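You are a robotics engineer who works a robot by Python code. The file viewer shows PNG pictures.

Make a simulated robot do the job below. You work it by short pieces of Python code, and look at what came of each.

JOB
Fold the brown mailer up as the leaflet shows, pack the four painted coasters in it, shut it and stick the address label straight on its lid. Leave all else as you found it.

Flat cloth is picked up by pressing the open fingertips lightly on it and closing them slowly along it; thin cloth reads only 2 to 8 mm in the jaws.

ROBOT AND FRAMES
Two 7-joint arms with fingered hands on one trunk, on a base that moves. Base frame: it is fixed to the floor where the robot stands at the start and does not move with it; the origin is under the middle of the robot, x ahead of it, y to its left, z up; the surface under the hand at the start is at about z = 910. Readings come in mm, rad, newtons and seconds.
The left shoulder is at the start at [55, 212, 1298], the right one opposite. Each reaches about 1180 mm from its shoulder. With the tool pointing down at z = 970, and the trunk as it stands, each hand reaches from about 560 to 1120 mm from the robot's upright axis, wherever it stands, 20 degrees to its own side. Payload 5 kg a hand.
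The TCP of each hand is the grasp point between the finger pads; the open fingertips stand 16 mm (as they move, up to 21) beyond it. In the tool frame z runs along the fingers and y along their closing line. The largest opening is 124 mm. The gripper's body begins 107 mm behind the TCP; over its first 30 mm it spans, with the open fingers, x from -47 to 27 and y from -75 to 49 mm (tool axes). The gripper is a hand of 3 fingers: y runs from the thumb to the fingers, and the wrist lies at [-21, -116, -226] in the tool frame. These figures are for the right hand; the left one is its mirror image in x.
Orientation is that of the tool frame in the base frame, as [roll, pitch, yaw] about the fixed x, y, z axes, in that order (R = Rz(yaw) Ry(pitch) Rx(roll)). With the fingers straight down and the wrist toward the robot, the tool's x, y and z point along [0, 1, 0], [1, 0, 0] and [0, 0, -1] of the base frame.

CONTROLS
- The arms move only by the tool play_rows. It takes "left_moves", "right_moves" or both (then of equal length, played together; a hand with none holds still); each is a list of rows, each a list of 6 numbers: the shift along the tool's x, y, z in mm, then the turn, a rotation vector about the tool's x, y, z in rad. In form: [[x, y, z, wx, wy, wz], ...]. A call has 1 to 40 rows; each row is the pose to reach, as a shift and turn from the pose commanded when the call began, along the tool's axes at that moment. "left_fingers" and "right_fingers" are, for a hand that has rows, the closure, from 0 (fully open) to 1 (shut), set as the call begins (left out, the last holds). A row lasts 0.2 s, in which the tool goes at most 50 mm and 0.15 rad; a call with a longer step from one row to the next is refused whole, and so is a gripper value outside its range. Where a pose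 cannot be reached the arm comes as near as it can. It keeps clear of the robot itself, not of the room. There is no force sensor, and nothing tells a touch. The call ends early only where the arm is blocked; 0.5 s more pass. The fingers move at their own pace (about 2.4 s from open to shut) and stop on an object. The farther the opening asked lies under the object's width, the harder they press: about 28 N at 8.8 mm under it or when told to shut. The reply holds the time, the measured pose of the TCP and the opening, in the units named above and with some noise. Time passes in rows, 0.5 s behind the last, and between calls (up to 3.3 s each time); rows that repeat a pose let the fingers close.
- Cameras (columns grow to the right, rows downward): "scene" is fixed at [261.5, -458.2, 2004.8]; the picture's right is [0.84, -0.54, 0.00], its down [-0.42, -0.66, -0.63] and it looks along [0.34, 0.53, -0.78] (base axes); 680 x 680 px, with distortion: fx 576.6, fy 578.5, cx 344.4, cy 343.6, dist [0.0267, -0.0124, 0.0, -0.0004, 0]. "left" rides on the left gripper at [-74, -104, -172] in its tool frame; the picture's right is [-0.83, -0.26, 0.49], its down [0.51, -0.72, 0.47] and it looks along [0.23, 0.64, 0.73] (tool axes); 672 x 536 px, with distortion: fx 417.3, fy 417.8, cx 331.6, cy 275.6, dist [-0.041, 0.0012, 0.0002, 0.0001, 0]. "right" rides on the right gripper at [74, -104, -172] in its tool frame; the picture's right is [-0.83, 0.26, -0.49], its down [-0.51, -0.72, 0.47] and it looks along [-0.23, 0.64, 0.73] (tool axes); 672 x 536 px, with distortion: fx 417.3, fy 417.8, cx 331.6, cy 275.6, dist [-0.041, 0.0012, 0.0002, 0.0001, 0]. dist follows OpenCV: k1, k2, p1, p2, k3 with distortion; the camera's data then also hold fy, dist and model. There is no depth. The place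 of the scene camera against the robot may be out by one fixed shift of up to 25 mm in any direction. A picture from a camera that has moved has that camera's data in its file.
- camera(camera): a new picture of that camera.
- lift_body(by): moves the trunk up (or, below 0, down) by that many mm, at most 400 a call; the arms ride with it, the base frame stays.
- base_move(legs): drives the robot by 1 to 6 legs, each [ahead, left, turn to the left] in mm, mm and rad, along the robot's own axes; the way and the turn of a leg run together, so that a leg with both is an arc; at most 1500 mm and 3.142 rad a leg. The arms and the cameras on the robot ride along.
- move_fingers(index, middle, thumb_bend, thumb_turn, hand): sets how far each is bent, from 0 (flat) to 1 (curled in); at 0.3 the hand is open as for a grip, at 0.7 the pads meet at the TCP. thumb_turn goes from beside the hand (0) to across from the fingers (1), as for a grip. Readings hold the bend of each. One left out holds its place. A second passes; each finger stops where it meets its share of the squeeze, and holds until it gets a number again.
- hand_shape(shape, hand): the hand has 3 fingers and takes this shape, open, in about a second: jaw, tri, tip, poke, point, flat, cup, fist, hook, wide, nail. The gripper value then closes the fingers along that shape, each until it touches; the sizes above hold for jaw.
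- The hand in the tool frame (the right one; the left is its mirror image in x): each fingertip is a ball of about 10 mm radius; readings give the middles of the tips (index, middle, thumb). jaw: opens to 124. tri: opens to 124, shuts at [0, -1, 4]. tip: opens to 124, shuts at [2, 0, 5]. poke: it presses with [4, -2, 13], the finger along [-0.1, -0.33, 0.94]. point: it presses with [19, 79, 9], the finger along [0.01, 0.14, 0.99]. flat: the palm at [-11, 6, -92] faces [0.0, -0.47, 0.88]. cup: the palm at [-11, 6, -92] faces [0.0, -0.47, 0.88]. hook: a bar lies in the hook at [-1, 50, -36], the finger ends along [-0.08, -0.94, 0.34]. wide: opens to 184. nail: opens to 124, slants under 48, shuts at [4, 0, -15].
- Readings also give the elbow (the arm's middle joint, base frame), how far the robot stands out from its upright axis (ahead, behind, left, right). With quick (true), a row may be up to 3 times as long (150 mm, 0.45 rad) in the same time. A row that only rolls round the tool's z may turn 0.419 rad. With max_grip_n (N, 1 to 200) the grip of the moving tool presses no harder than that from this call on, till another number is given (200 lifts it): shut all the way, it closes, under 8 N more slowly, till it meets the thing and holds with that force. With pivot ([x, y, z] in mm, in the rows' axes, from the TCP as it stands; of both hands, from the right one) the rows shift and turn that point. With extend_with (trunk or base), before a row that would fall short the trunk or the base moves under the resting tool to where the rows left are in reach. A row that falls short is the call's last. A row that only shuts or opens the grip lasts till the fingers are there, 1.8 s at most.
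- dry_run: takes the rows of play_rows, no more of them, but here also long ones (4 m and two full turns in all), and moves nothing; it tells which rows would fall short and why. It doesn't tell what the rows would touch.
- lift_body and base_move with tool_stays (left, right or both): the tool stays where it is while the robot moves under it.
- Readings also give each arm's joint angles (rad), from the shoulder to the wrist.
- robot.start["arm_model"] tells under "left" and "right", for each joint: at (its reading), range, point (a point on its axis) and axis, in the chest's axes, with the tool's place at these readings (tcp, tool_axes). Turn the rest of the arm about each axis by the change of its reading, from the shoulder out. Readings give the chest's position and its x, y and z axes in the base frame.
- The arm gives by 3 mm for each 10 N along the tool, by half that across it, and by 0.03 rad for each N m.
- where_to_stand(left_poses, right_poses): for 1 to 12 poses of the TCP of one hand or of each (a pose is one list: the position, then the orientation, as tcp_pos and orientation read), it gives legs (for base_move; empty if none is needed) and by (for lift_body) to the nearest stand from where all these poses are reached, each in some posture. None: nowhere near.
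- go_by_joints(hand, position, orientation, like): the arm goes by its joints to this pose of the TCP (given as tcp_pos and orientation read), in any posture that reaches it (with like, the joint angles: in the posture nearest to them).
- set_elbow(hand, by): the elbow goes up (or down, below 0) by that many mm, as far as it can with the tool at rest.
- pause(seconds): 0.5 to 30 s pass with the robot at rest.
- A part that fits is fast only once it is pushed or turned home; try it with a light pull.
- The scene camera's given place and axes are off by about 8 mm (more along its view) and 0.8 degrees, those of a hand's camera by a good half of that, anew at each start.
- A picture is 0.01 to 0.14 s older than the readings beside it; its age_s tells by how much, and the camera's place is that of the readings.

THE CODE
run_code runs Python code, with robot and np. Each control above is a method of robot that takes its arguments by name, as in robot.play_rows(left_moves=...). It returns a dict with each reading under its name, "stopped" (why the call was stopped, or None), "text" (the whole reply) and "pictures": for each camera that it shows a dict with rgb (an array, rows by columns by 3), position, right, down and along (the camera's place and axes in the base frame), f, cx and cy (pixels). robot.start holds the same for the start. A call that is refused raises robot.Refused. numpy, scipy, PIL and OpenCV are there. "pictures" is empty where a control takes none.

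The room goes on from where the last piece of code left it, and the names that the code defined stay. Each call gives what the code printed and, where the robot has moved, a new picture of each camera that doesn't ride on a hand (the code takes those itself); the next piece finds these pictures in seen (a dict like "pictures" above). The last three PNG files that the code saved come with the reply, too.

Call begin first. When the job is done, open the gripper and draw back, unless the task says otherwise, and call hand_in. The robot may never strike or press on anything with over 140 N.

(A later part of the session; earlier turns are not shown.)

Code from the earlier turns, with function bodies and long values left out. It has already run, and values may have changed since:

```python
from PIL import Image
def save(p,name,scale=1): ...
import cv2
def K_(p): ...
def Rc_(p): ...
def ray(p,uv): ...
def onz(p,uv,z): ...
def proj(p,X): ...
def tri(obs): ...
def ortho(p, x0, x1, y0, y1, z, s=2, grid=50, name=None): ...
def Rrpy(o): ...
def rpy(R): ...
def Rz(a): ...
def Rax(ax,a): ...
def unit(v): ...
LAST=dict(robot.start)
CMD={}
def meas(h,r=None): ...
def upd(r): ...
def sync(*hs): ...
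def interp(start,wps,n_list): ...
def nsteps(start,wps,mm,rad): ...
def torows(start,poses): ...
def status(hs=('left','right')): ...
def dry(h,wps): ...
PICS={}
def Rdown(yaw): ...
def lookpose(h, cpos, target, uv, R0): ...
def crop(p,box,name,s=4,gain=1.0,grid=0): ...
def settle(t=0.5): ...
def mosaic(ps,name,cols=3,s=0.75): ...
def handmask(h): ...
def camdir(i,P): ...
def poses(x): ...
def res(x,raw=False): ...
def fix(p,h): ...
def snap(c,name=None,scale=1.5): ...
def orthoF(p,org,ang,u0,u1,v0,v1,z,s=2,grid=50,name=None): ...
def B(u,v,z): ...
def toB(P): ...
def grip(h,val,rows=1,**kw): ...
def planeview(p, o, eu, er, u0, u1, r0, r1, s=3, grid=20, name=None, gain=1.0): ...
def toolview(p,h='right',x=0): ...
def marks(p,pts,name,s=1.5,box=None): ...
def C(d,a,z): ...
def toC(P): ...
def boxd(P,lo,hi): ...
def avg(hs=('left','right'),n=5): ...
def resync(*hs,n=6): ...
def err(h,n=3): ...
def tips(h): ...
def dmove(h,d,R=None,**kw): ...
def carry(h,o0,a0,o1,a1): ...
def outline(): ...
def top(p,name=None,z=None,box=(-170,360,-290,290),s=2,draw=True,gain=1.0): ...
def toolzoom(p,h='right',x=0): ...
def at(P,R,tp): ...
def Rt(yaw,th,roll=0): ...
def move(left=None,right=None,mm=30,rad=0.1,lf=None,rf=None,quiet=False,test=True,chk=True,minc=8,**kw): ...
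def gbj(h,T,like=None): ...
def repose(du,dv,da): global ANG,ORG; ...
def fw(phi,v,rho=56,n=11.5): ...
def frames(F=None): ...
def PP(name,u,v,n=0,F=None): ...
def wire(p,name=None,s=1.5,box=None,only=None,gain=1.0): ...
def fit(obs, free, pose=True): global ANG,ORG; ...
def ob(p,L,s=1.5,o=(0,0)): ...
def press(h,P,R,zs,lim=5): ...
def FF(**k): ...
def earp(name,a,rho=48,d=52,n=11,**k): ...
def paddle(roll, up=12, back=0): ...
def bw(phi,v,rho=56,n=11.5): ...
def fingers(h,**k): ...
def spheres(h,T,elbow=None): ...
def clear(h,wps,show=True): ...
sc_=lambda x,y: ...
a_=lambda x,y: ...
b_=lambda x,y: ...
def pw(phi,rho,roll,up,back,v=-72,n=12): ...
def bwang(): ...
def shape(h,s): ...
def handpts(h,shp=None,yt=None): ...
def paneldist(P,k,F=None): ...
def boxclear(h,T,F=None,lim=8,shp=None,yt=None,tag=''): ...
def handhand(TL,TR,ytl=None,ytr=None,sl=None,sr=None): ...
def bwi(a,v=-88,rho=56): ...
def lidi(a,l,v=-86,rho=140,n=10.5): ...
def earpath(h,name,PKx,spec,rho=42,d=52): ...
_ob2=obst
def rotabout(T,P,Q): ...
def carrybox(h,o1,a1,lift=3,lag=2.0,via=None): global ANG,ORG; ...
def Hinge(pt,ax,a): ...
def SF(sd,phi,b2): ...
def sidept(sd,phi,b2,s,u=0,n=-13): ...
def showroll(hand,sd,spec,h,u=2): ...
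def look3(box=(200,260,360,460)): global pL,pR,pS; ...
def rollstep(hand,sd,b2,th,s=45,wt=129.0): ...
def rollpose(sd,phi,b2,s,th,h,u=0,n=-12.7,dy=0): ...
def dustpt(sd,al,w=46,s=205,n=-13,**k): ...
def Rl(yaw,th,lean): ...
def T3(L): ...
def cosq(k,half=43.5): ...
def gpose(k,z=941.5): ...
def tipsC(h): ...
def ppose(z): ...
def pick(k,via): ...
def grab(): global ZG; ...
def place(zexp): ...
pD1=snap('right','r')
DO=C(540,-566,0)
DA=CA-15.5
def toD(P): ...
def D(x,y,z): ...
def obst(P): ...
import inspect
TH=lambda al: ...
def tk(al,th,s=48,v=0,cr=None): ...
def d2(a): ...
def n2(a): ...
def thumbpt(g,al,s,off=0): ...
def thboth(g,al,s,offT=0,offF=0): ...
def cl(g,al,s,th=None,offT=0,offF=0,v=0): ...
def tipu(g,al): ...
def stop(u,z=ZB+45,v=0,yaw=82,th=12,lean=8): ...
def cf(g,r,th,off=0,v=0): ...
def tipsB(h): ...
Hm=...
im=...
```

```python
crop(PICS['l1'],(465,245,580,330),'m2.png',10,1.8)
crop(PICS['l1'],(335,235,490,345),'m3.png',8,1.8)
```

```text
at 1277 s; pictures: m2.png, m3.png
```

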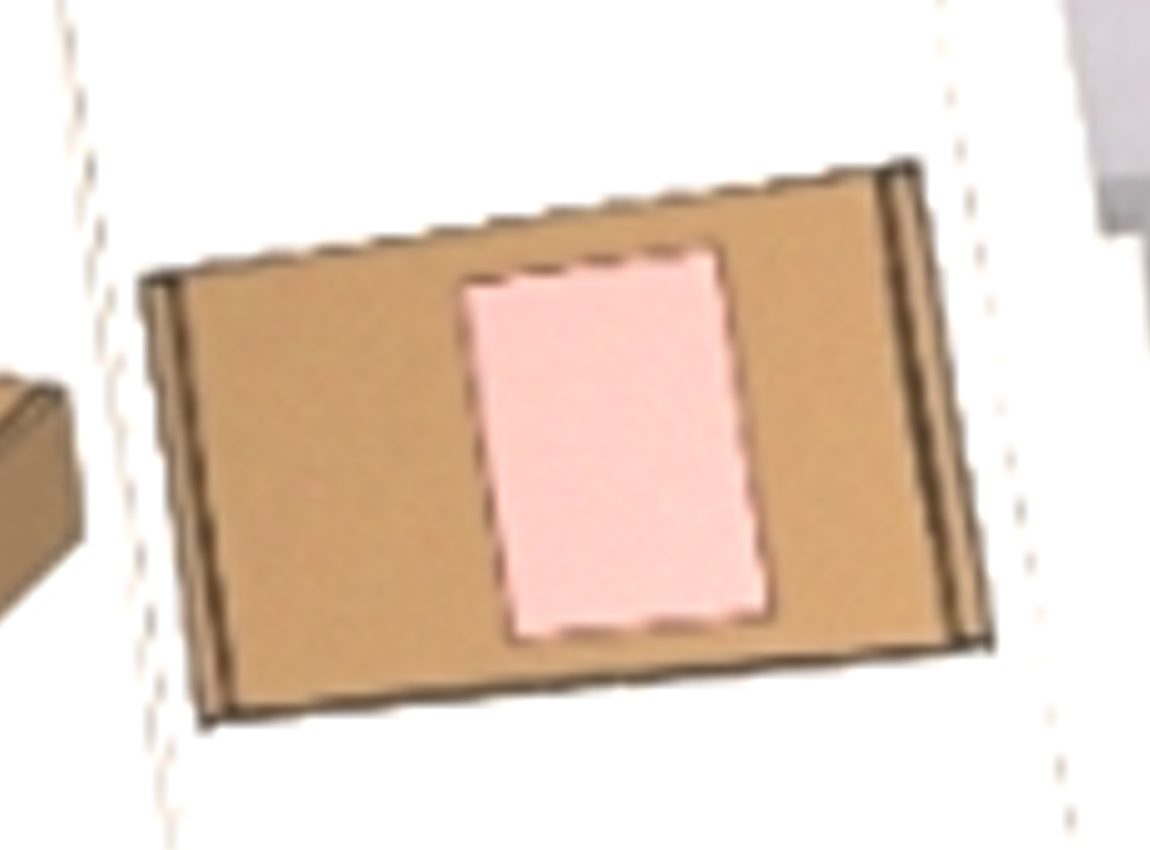

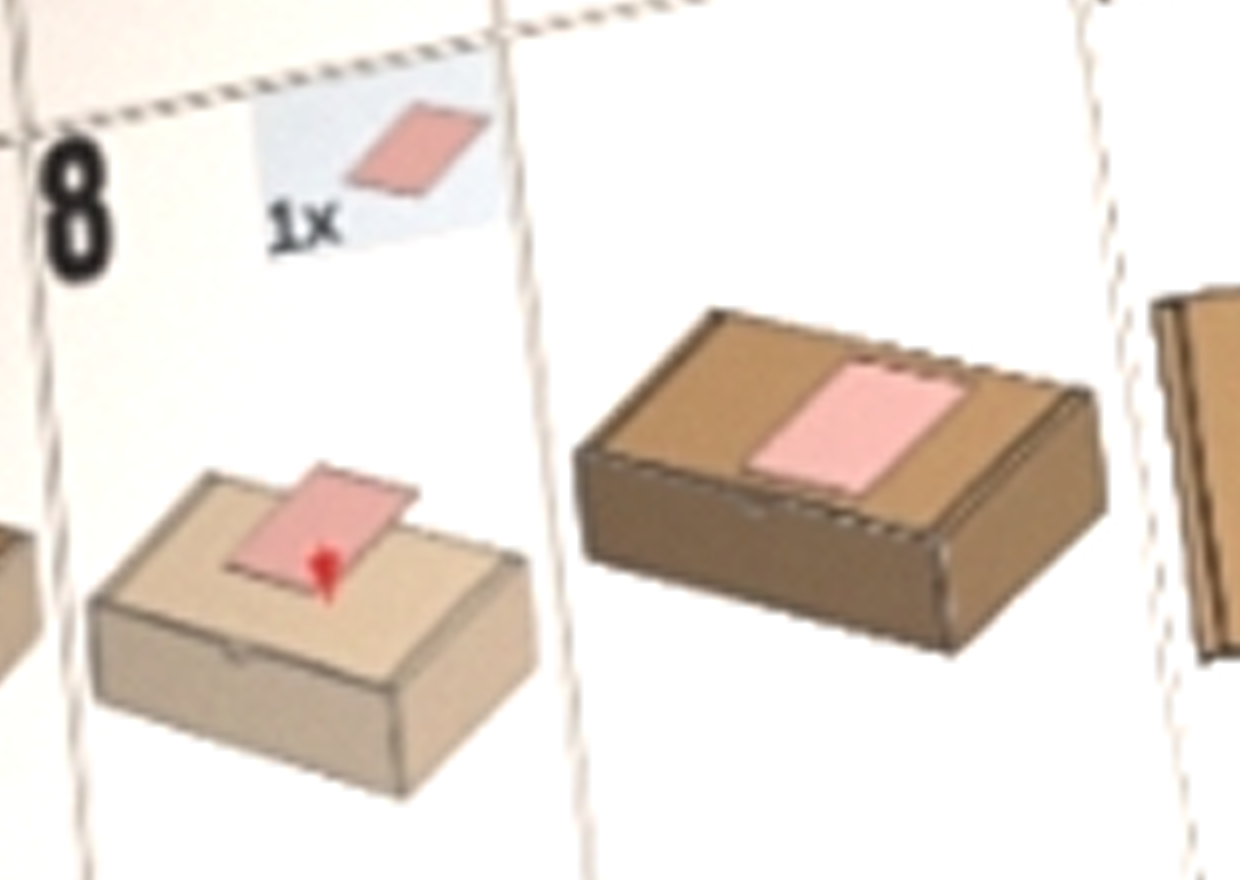

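```python
Hm=cv2.getPerspectiveTransform(np.float32([(143,277),(918,160),(992,645),(203,725)]),np.float32([(-117,76),(117,76),(117,-76),(-117,-76)]))
Q=cv2.perspectiveTransform(np.float32([[(461,283),(720,246),(773,613),(511,641)]]),Hm)[0]; print(Q,Q.mean(0))
crop(pD1,(0,0,672,536),'m4.png',1.6)
print(DO,DA,toC(DO))
```

```text
[[-18.644  58.467]
 [ 58.41   58.269]
 [ 58.08  -59.082]
 [-18.827 -59.077]] [19.755 -0.356]
[ 663.07  -415.083    0.   ] -1.1999999999999993 [ 540. -566.    0.]
at 1277 s; pictures: m4.png
```

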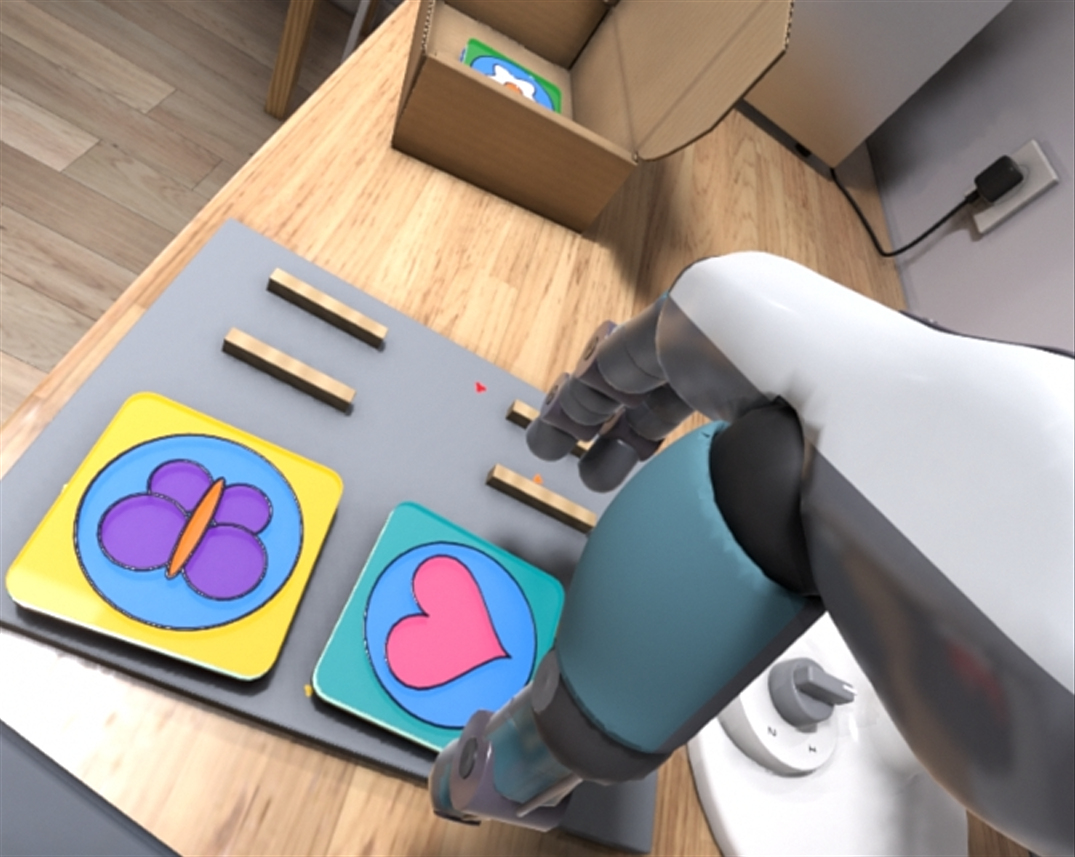

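```python
def Rd(yaw,th,roll=0): return Rdown(DA+yaw)@Rax([1,0,0],-th)@Rax([0,0,1],roll)
move(left=[(B(-90,10,1080),Rt(0,10)),(B(-110,70,1110),Rt(-3,20))],quiet=True)
W=[(C(500,-330,1110),Rdown(35)@Rax([1,0,0],-22)),(D(-110,-50,1090),Rd(0,15))]
print(clear('right',W,show=False))
move(right=W,mm=25,rad=0.08)
pD2=snap('right','r'); pS=snap('scene')
```

```text
{'oven': (530, 13), 'leaf': (549, 13), 'fan': (192, 14), 'counter': (196, 6), 'mat': (162, 6), 'wall': (432, 14), 'disp': (85, 13), 'other': 239}
 right pos [ 552.  -464.5 1088.4] err [-0.  -1.7 -1.6] rot [0.001 0.003 0.002] w 40.8 elb [-3.6, -692.7, 1343.8] q [ 1.6   1.88 -1.36  2.11  0.88 -0.74  0.97]
at 1283 s; pictures: scene, r.png
```

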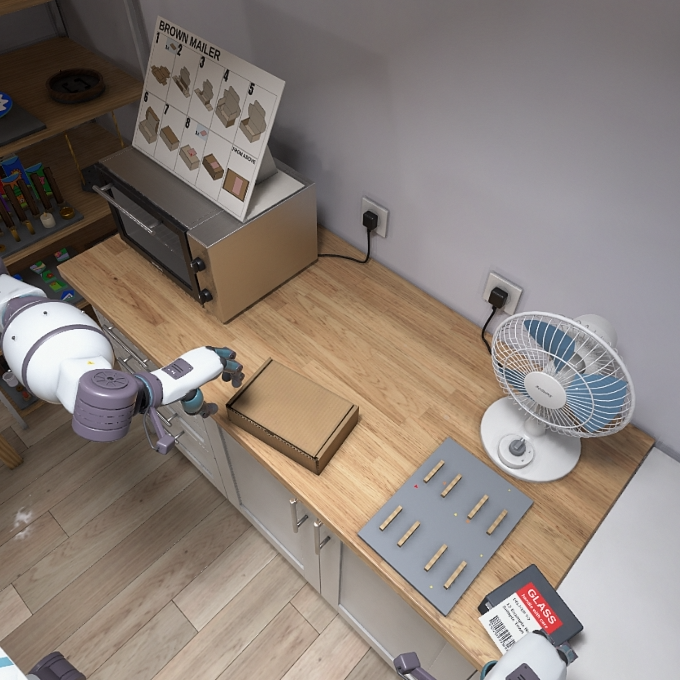

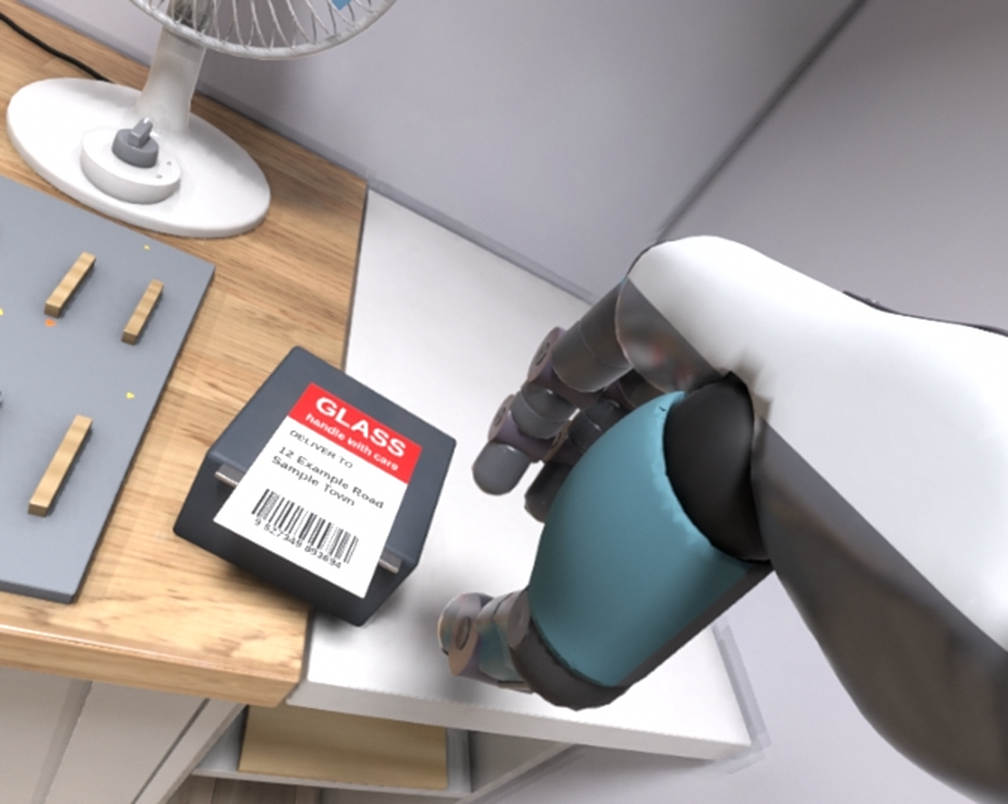

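```python
T=(D(-170,40,1040),Rd(-25,55))
print(clear('right',[T],show=False))
move(right=[(D(-170,0,1090),Rd(-10,30)),T],mm=20,rad=0.08)
pD3=snap('right','r')
orthoF(pD2,DO,DA,-220,120,-260,160,910.5,2,50,'m1.png')
```

```text
{'oven': (680, 1), 'leaf': (747, 1), 'fan': (340, 13), 'counter': (167, 6), 'mat': (152, 6), 'wall': (582, 13), 'disp': (74, 13), 'other': 264}
 right pos [ 493.  -370.7 1038.1] err [-0.9  0.8 -1.9] rot [ 0.003 -0.001 -0.005] w 41.1 elb [135.6, -655.4, 1270.5] q [ 1.6   1.55 -1.9   2.42 -0.49 -1.79  2.  ]
at 1286 s; pictures: scene, r.png, m1.png
```

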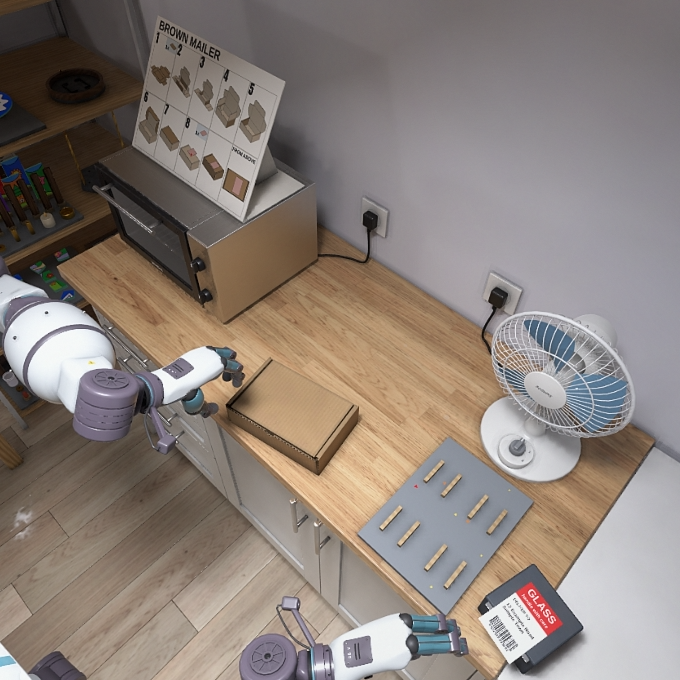

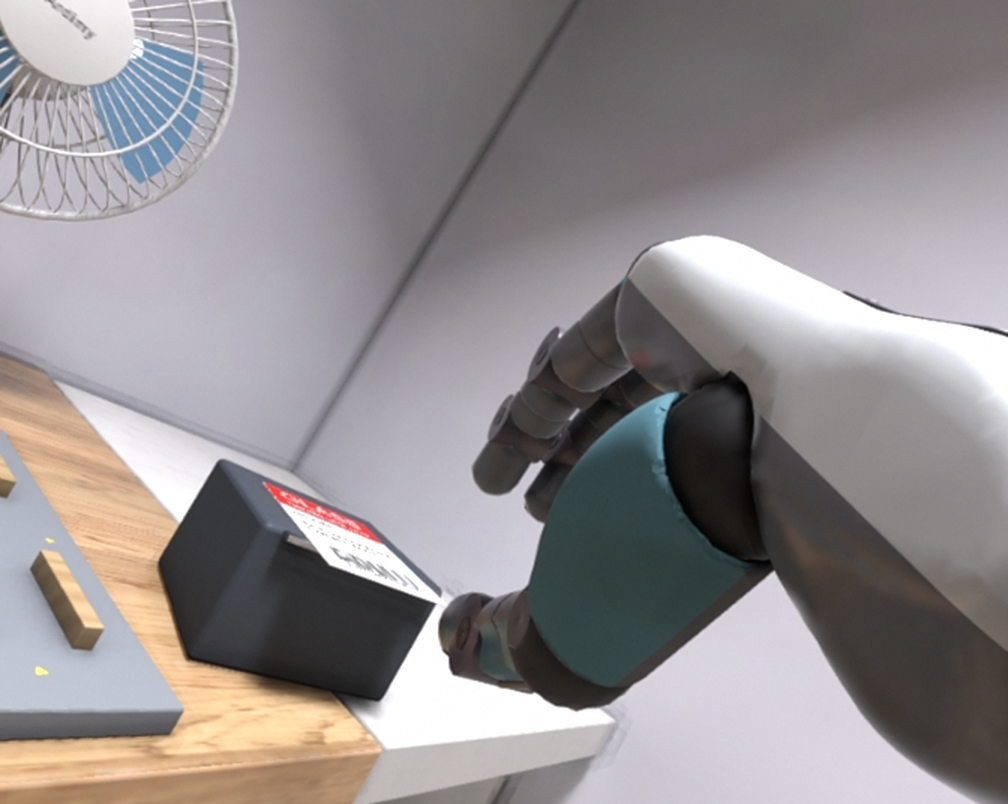

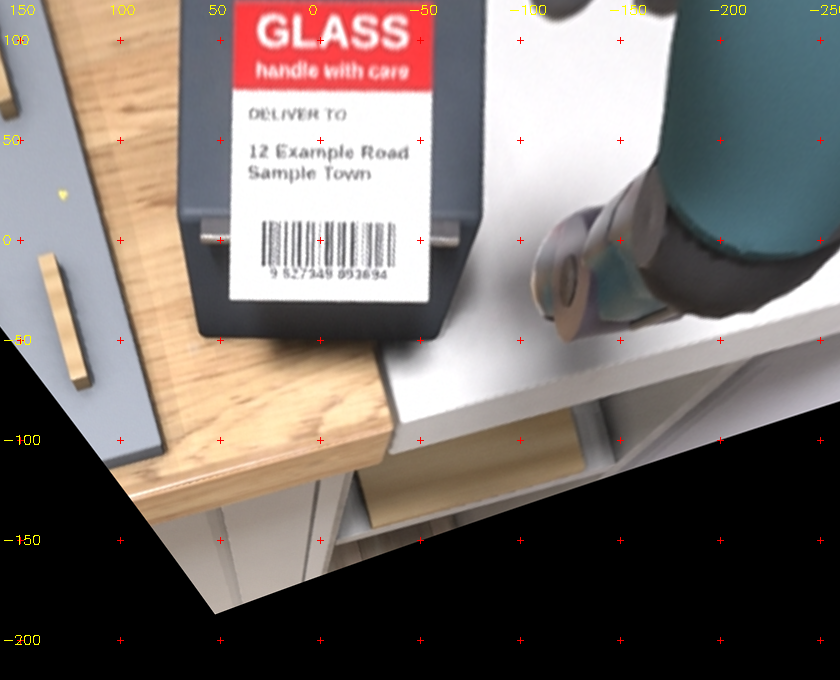

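```python
crop(pD2,(105,220,315,430),'m1.png',5)
crop(pD3,(100,295,310,475),'m2.png',5,1.3)
crop(pS if False else snap('scene'),(465,555,595,680),'m3.png',8)
pSD=snap('scene')
```

```text
at 1286 s; pictures: m1.png, m2.png, m3.png
```

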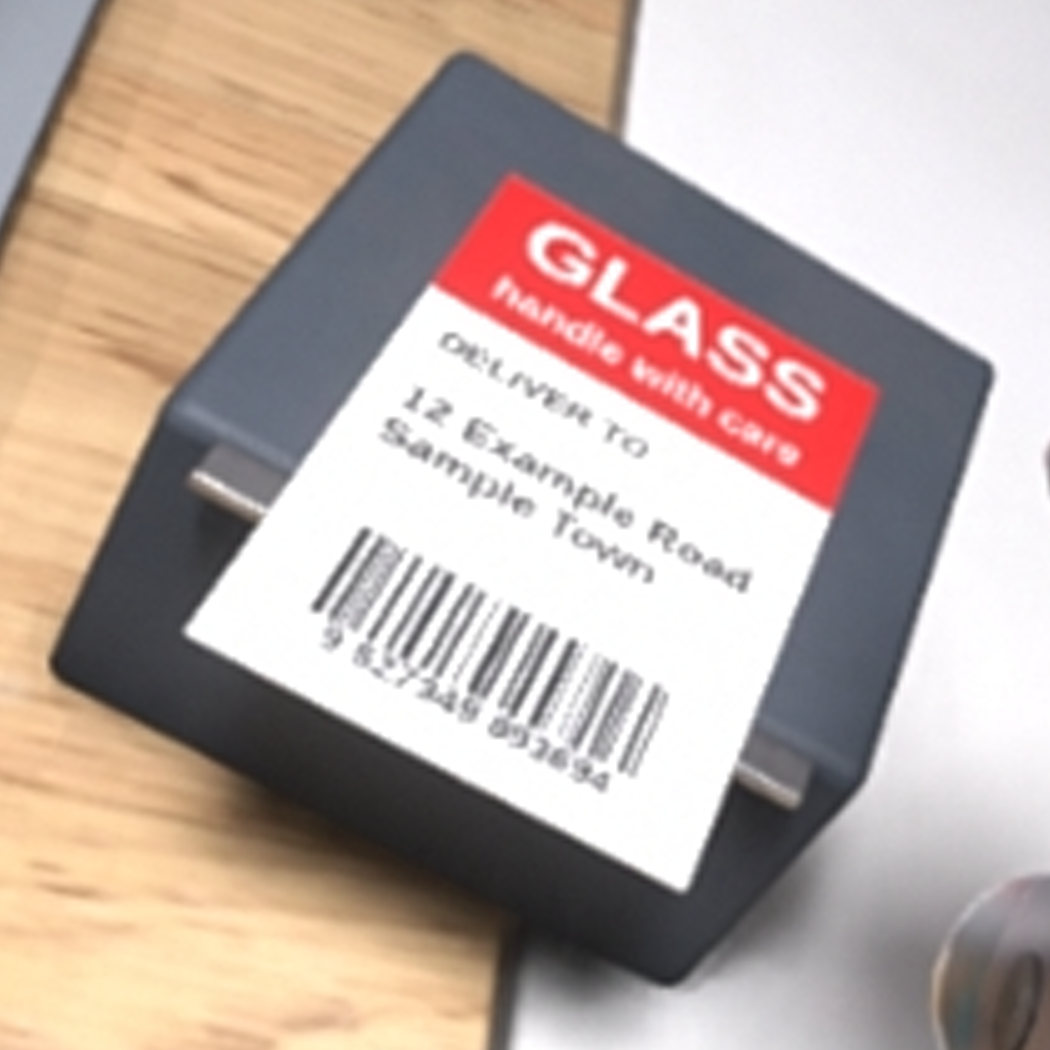

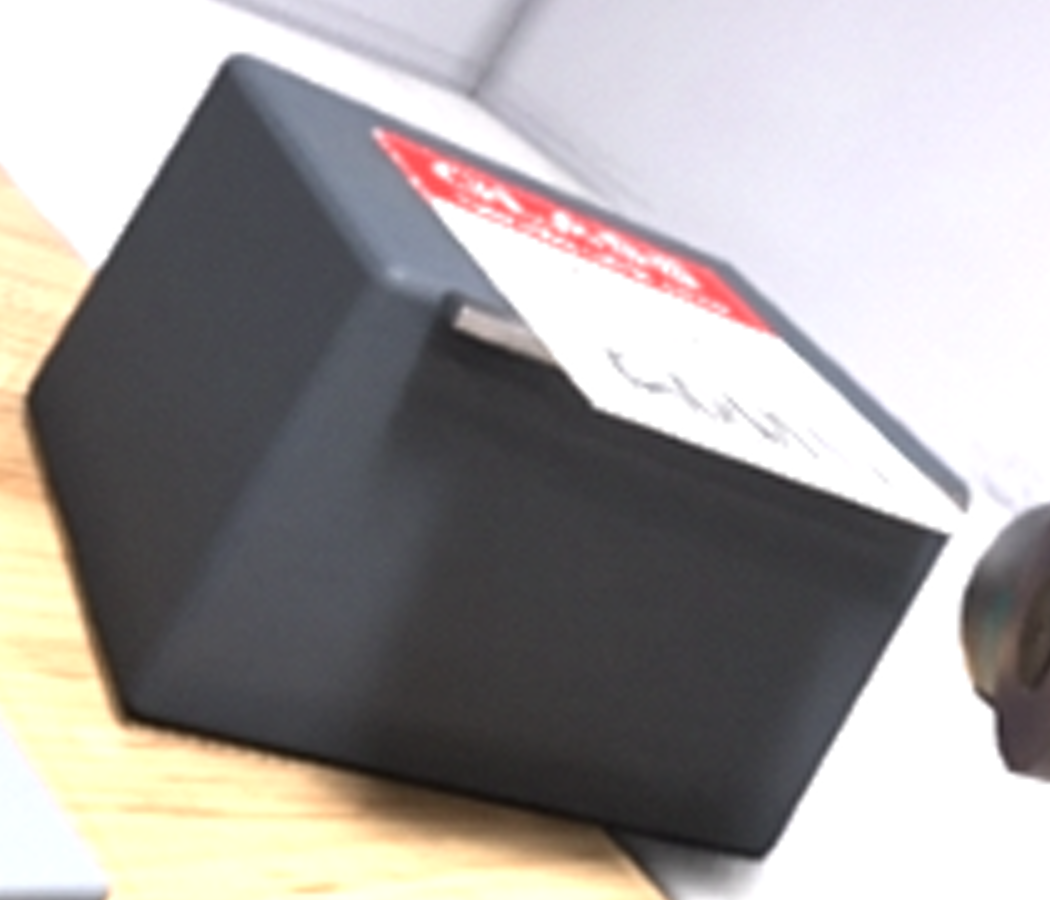

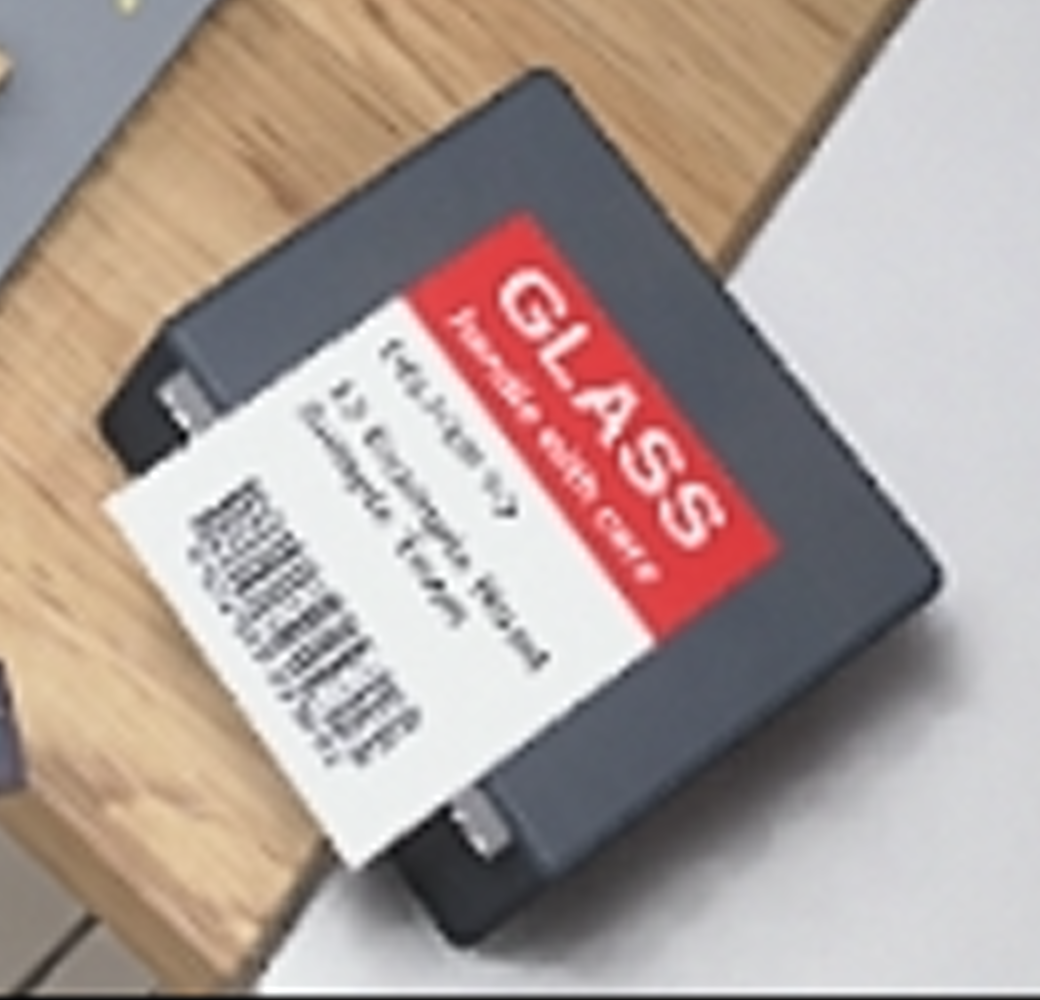

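```python
f2=lambda q:np.array(q)/5+[105,220]; f3=lambda q:np.array(q)/5+[100,295]; fs=lambda q:np.array(q)/8+[465,555]
pts={'nearL':((183,634),(594,407),(102,503)),'nearR':((686,895),(949,537),(355,869)),'farL':((511,172),(372,129),(527,211)),'farR':((881,385),(708,264),(781,545)),
'redL':((432,285),(424,195),(400,295)),'redR':((833,514),(780,338),(659,645)),'barL':((190,481),(456,310),(160,388)),'barR':((797,805),None,(492,856)),'botL':((52,665),(125,720),(98,418)),'botR':((676,987),(765,857),(462,948))}
for k,(a,b,c) in pts.items():
    out=[]
    if b: X,r=tri([(pD2,f2(a)),(pD3,f3(b))]); out+=[toD(X).round(1),np.round(r,1)]
    X,r=tri([(pD2,f2(a)),(pSD,fs(c))]); out+=[toD(X).round(1),np.round(r,1)]
    print(k,*out)
```

```text
nearL [-85.4  39.7 987.8] [0.5 0.5] [-78.   41.5 978.2] [0.8 0.8]
nearR [-81.8 -35.1 985. ] [2.2 2.2] [-80.4 -35.9 981.6] [1.6 1.6]
farL [ 26.1  37.8 989.9] [0.5 0.5] [ 35.8  39.2 982.3] [0.5 0.5]
farR [ 24.1 -36.5 991.9] [0.5 0.5] [ 32.8 -36.7 985.6] [1.2 1.2]
redL [ -6.7  38.4 989.2] [0.2 0.2] [  0.8  39.9 982.3] [0.9 0.9]
redR [ -9.2 -36.6 990.5] [0.5 0.5] [ -0.9 -37.1 983.6] [1. 1.]
barL [-61.3  51.3 986.9] [0.3 0.3] [-52.   52.9 975. ] [0.5 0.5]
barR [-54.6 -48.2 978.4] [1.8 1.8]
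botL [-50.2  58.8 914.9] [0.8 0.8] [-42.7  61.5 904.6] [1. 1.]
botR [-52.7 -57.3 915.6] [0.6 0.6] [-46.9 -57.5 909.3] [1.6 1.6]
at 1286 s; pictures: none, as the robot has not moved
```

```python
for p,q in ((pD3,(295,470)),(pD3,(612,718)),(pD2,(750,742)),(pD2,(712,622)),(pD2,(592,300)),(pD2,(368,188))):
    print(toC(onz(p,np.array(q)/1.5,910.5)).round())
print('elbow',toC(LAST['right_elbow']) if 'right_elbow' in LAST else [k for k in LAST])
for k,(a,b,c) in pts.items():
    if k[:3] in('nea','far','red'): print(k,toD(onz(pD2,f2(a),985.5)).round(1),toD(onz(pSD,fs(c),985.5)).round(1))
```

```text
[ 1115. -1030.   910.]
[ 443. -961.  910.]
[ 442. -942.  910.]
[ 547. -949.  910.]
[1062. -944.  910.]
[1040. -584.  910.]
elbow [ -30.485 -668.586 1270.5  ]
nearL [-83.3  40.3 985.5] [-80.4  41.7 985.5]
nearR [-84.2 -36.2 985.5] [-80.6 -34.6 985.5]
farL [ 31.9  38.5 985.5] [ 34.4  39.4 985.5]
farR [ 32.3 -37.8 985.5] [ 33.3 -35.5 985.5]
redL [ -2.6  38.8 985.5] [ -0.5  40.5 985.5]
redR [ -3.5 -37.6 985.5] [ -1.3 -36.2 985.5]
at 1286 s; pictures: none, as the robot has not moved
```

```python
def lab(x,z,th,y=1.8,yaw=-0.8): return at(D(x,y,z),Rd(yaw,th),(0,0,4.0))
W=[lab(-150,1010,70,y=15,yaw=-8),lab(-120,986,84)]
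print(clear('right',W,show=False))
r=robot.dry_run(right_moves=torows(CMD['right'],W+[lab(-72,985,84),lab(-70,1000,70),lab(-55,1045,55)])); print(r['text'])
move(right=W,mm=15,rad=0.06,rf=0.72)
print(LAST['right_fingertips'])
pD4=snap('right','r')
crop(pD4,(150,220,420,470),'m1.png',4,1.3)
```

```text
{'oven': (705, 1), 'leaf': (775, 1), 'fan': (357, 13), 'counter': (91, 6), 'mat': (96, 6), 'wall': (597, 13), 'disp': (24, 13), 'other': 303}
every row is in reach
right fingertips at the last pose, as now bent (base frame): [[625.0, -405.0, 1066.0], [624.0, -429.0, 1068.0], [589.0, -412.0, 1019.0]]
 right pos [ 537.7 -411.   984.3] err [-1.5 -0.4 -2.1] rot [ 0.002  0.005 -0.003] w 35.4 elb [148.1, -645.7, 1243.7] q [ 1.4   1.49 -2.02  1.95 -1.24 -1.73  2.52]
[[6.8, 27.0, 4.5], [-14.9, 27.2, 4.0], [0.1, -28.0, 3.1]]
at 1289 s; pictures: scene, r.png, m1.png
```

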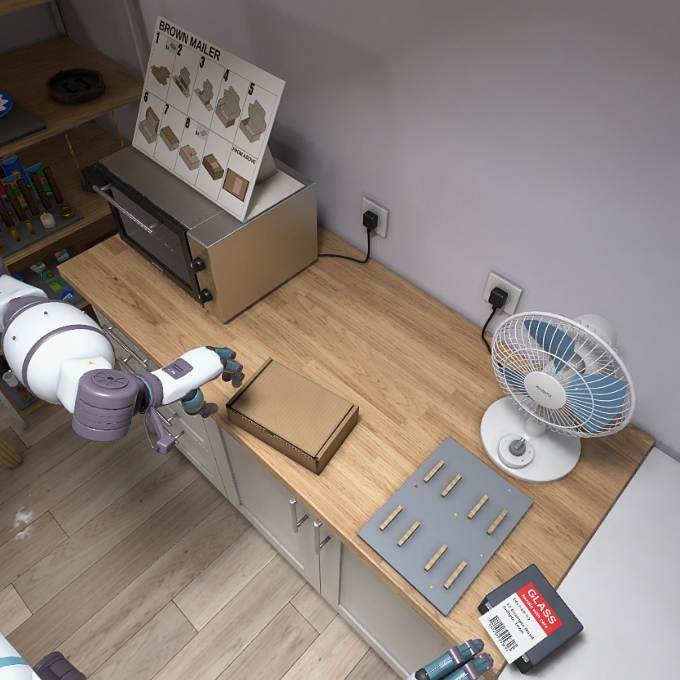

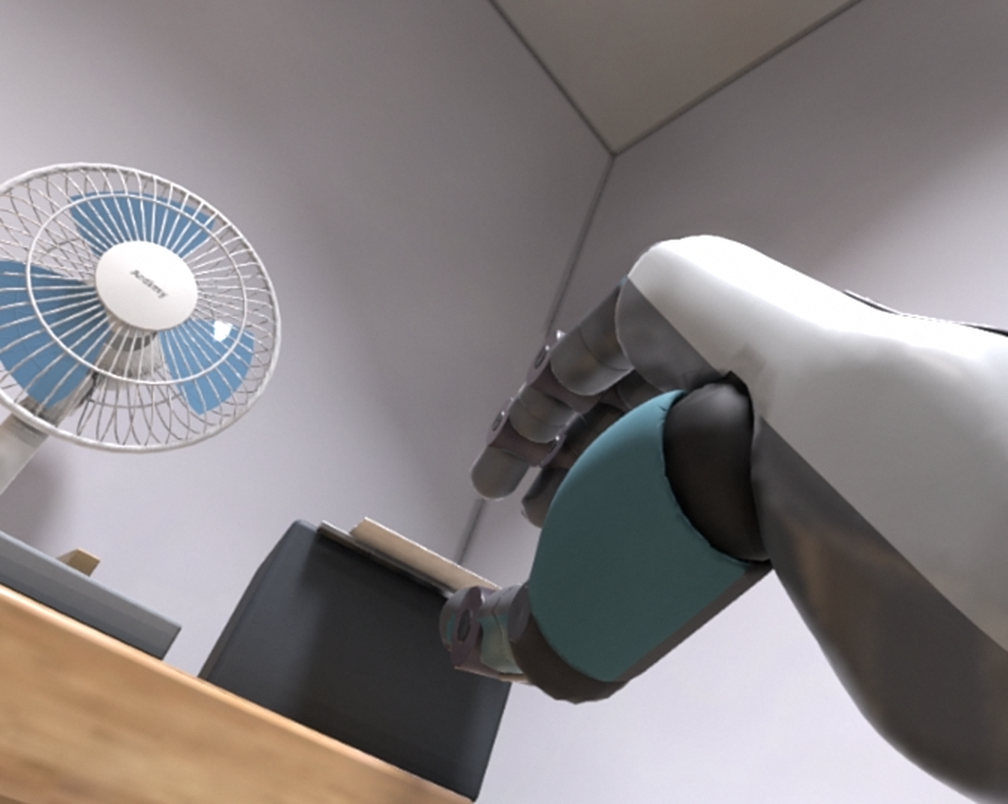

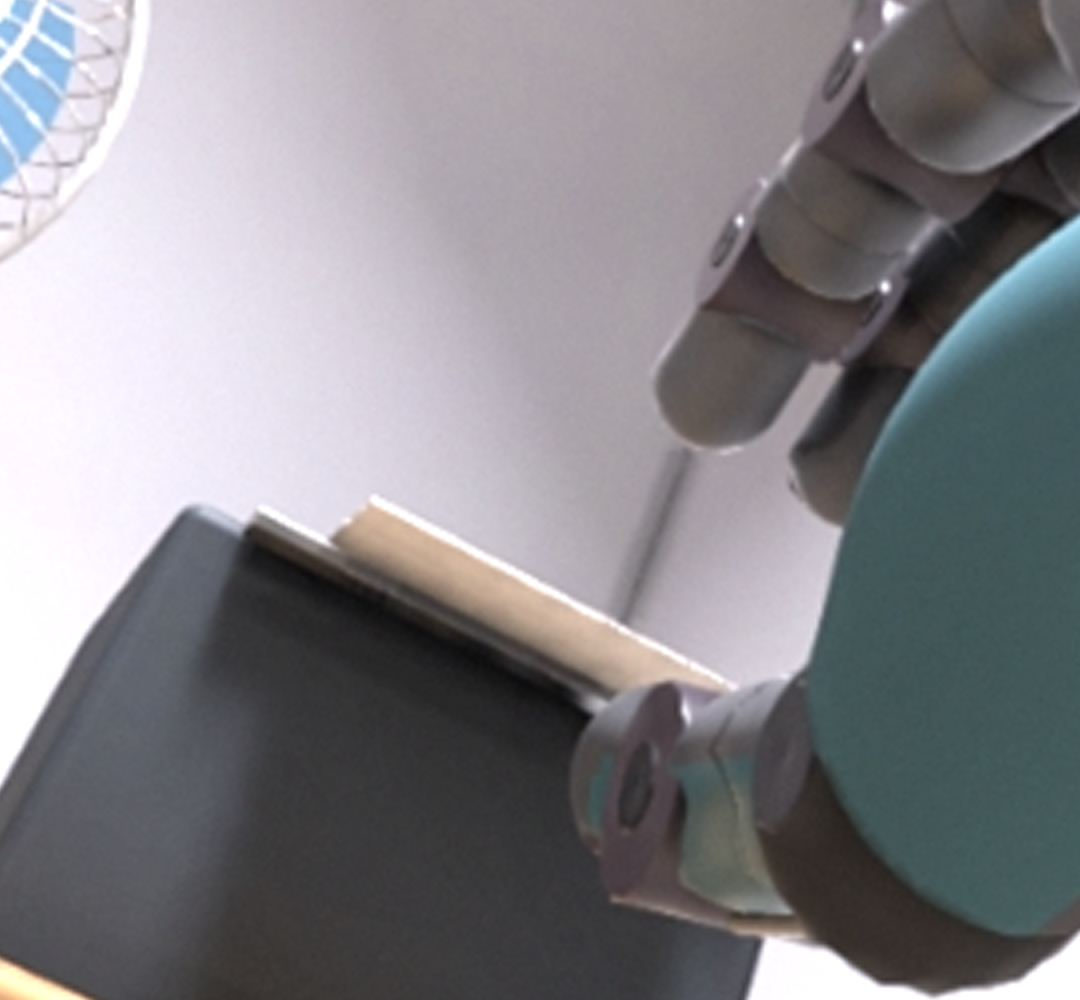

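```python
f4=lambda q:np.array(q)/4+[150,220]
for k,q in (('nearL',(372,497)),('barL',(260,510))):
    X,r=tri([(pD2,f2(pts[k][0])),(pD4,f4(q))]); print(k,toD(X).round(1),np.round(r,1))
    X,r=tri([(pSD,fs(pts[k][2])),(pD4,f4(q))]); print(k,toD(X).round(1),np.round(r,1))
am=robot.start['arm_model']['right']
print([j['range'] for j in (am['joints'] if isinstance(am,dict) and 'joints' in am else am)] if True else '')
```

```text
nearL [-84.3  39.7 986.8] [0.5 0.5]
nearL [-81.4  40.1 987.9] [1.3 1.3]
barL [-60.5  50.6 985.3] [0.6 0.6]
barL [-56.4  51.  986.7] [1.3 1.3]
Traceback (most recent call last):
  File "code202", line 6, in <module>
    print([j['range'] for j in (am['joints'] if isinstance(am,dict) and 'joints' in am else am)] if True else '')
           ~^^^^^^^^^
TypeError: string indices must be integers, not 'str'
at 1289 s; pictures: none, as the robot has not moved
```

```python
try: print({k:(v['range'] if isinstance(v,dict) and 'range' in v else None) for k,v in am.items()} if 'joints' not in am else {k:v['range'] for k,v in am['joints'].items()})
except Exception as e: print(e, str(am)[:600])
def pinchD(): 
    P,R=meas('right'); return toD(P+R@[0,0,4.0]).round(1)
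move(right=[lab(-90,988,84),lab(-73,988,84)],mm=5,rad=0.05,chk=False)
settle(0.5); print(pinchD(),err('right',2)[:2])
pD5=snap('right'); pS=snap('scene')
crop(pD5,(150,220,420,470),'m1.png',4,1.3); crop(pS,(440,555,595,680),'m2.png',7)
```

```text
{'at': None, 'range': None, 'point': None, 'axis': None, 'slides': None, 'tcp': None, 'tool_axes': None}
 right pos [ 585.8 -410.9  987. ] err [-0.3  0.7 -1.4] rot [ 0.001  0.005 -0.004] w 35.4 elb [166.6, -639.9, 1239.5] q [ 1.42  1.45 -1.97  1.86 -1.2  -1.66  2.54]
[-73.5   2.6 986.6] (array([-0.548,  0.816, -1.418]), array([ 0.002,  0.006, -0.003]))
at 1293 s; pictures: scene, m1.png, m2.png
```

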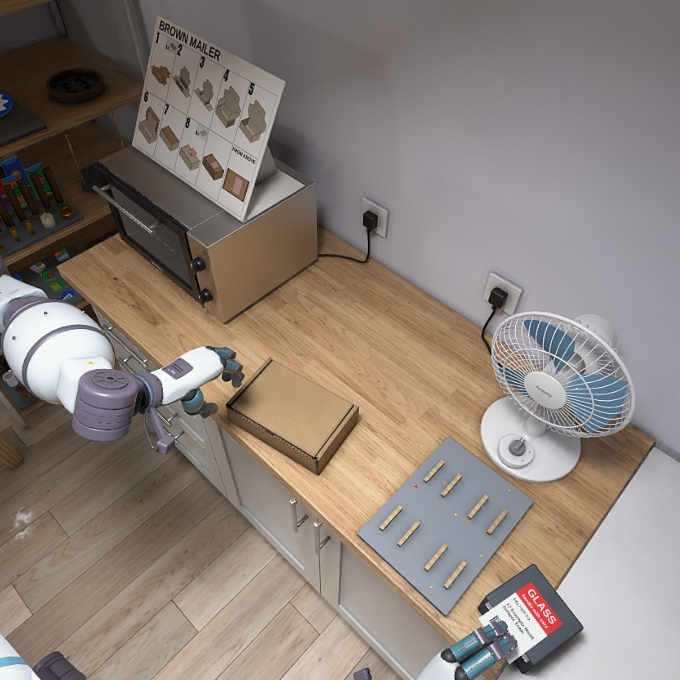

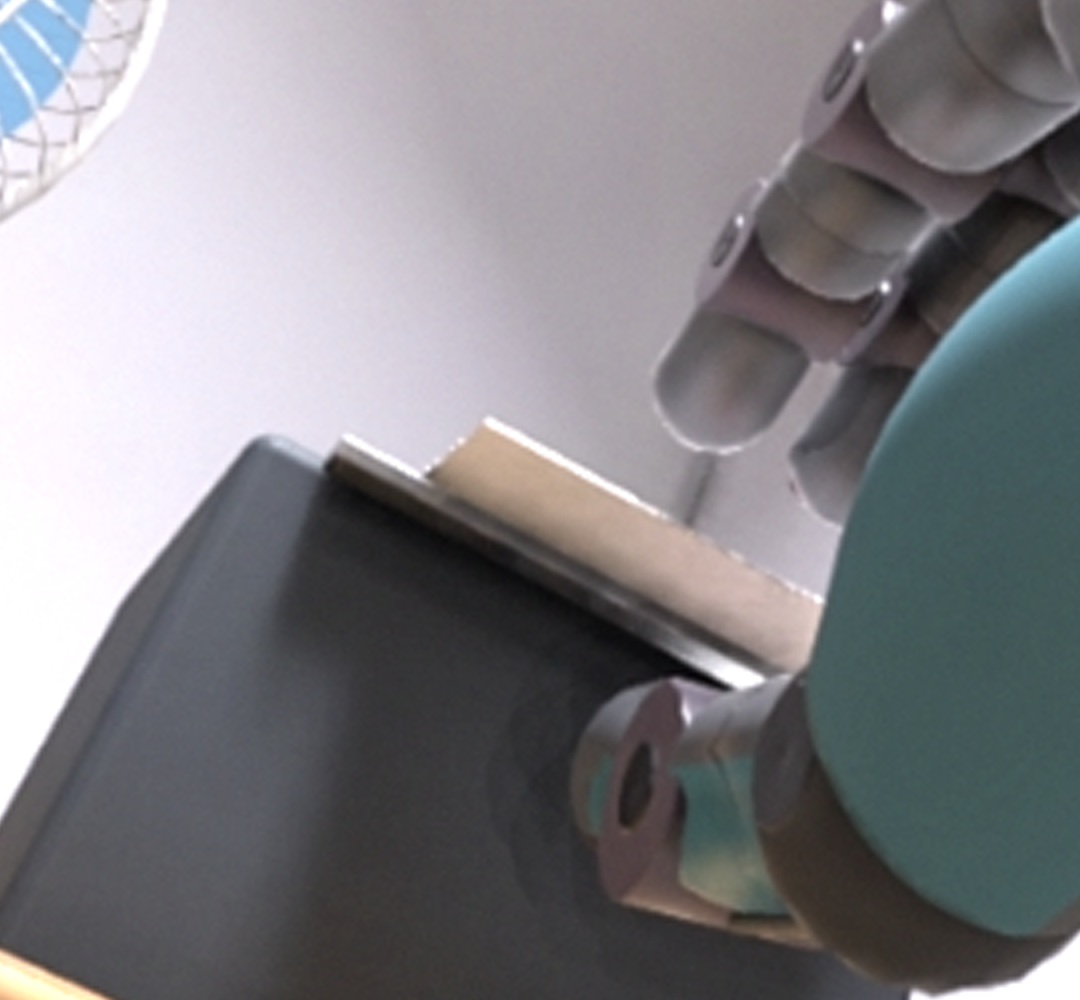

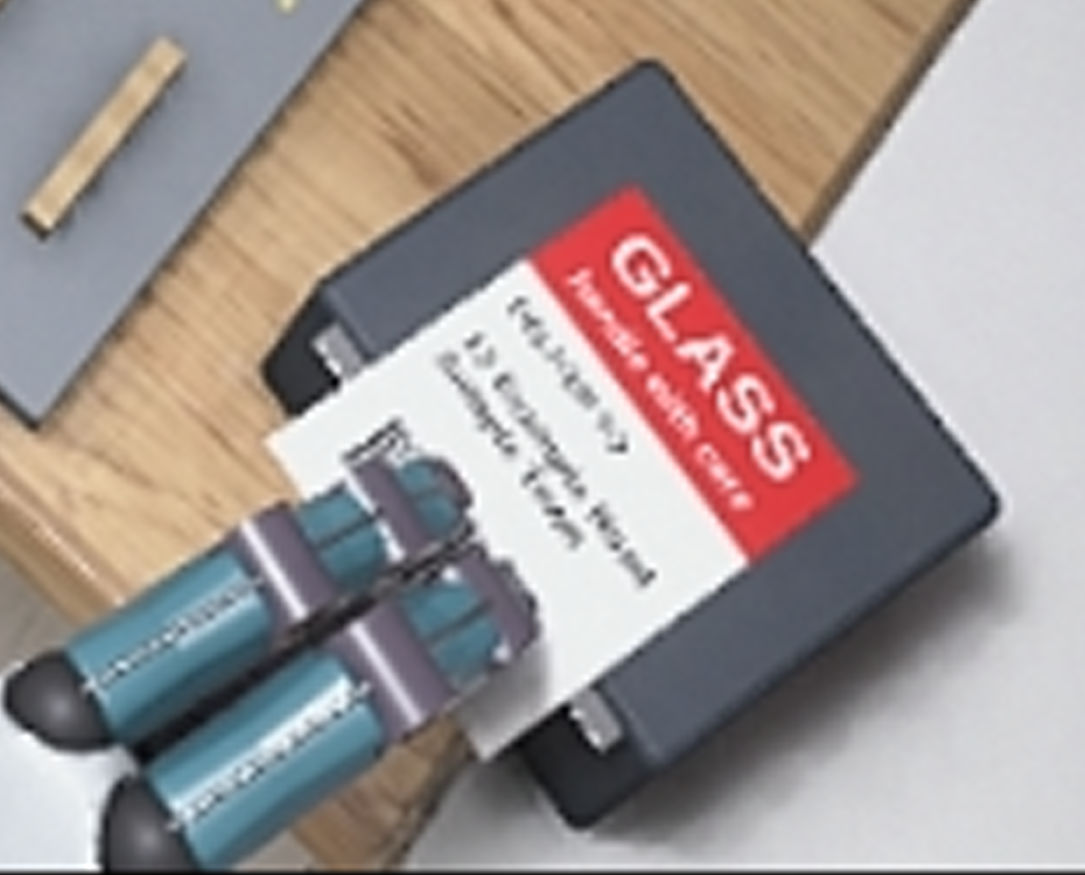

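```python
print(am['range'])
move(right=lab(-71,988,87),mm=3,rad=0.05,chk=False)
grip('right',0.9,2,max_grip_n=12); print(pinchD())
grip('right',1.0,4,max_grip_n=12); print(pinchD(),err('right',2)[:2])
pD5=snap('right'); pS=snap('scene')
crop(pD5,(150,220,420,470),'m1.png',4,1.3); crop(pS,(440,555,595,680),'m2.png',7)
```

```text
[[-1.15192, 2.96706], [-0.40143, 2.56563], [-2.56563, 2.56563], [0.03491, 2.51327], [-2.86234, 2.86234], [-2.00713, 2.00713], [-3.00197, 3.00197]]
 right pos [ 586.4 -412.5  986.3] err [-1.7 -0.8 -1.9] rot [ 0.001 -0.     0.   ] w 35.4 elb [175.0, -630.9, 1233.8] q [ 1.46  1.42 -2.04  1.82 -1.22 -1.72  2.56]
grip 0.9 [[8.0, 14.1, 4.6], [-15.4, 16.4, 4.6], [0.1, -17.4, 3.0]] [0.69, 0.66, 0.65, 1.0] 15.5 None
[-72.9   1.  986.2]
grip 1.0 [[9.5, 6.2, 4.1], [-15.6, 6.4, 5.2], [0.2, -8.4, 2.5]] [0.71, 0.71, 0.69, 1.0] 0.1 None
[-72.9   0.9 986.4] (array([-1.931, -0.842, -1.709]), array([ 0.001, -0.002, -0.003]))
at 1298 s; pictures: scene, m1.png, m2.png
```

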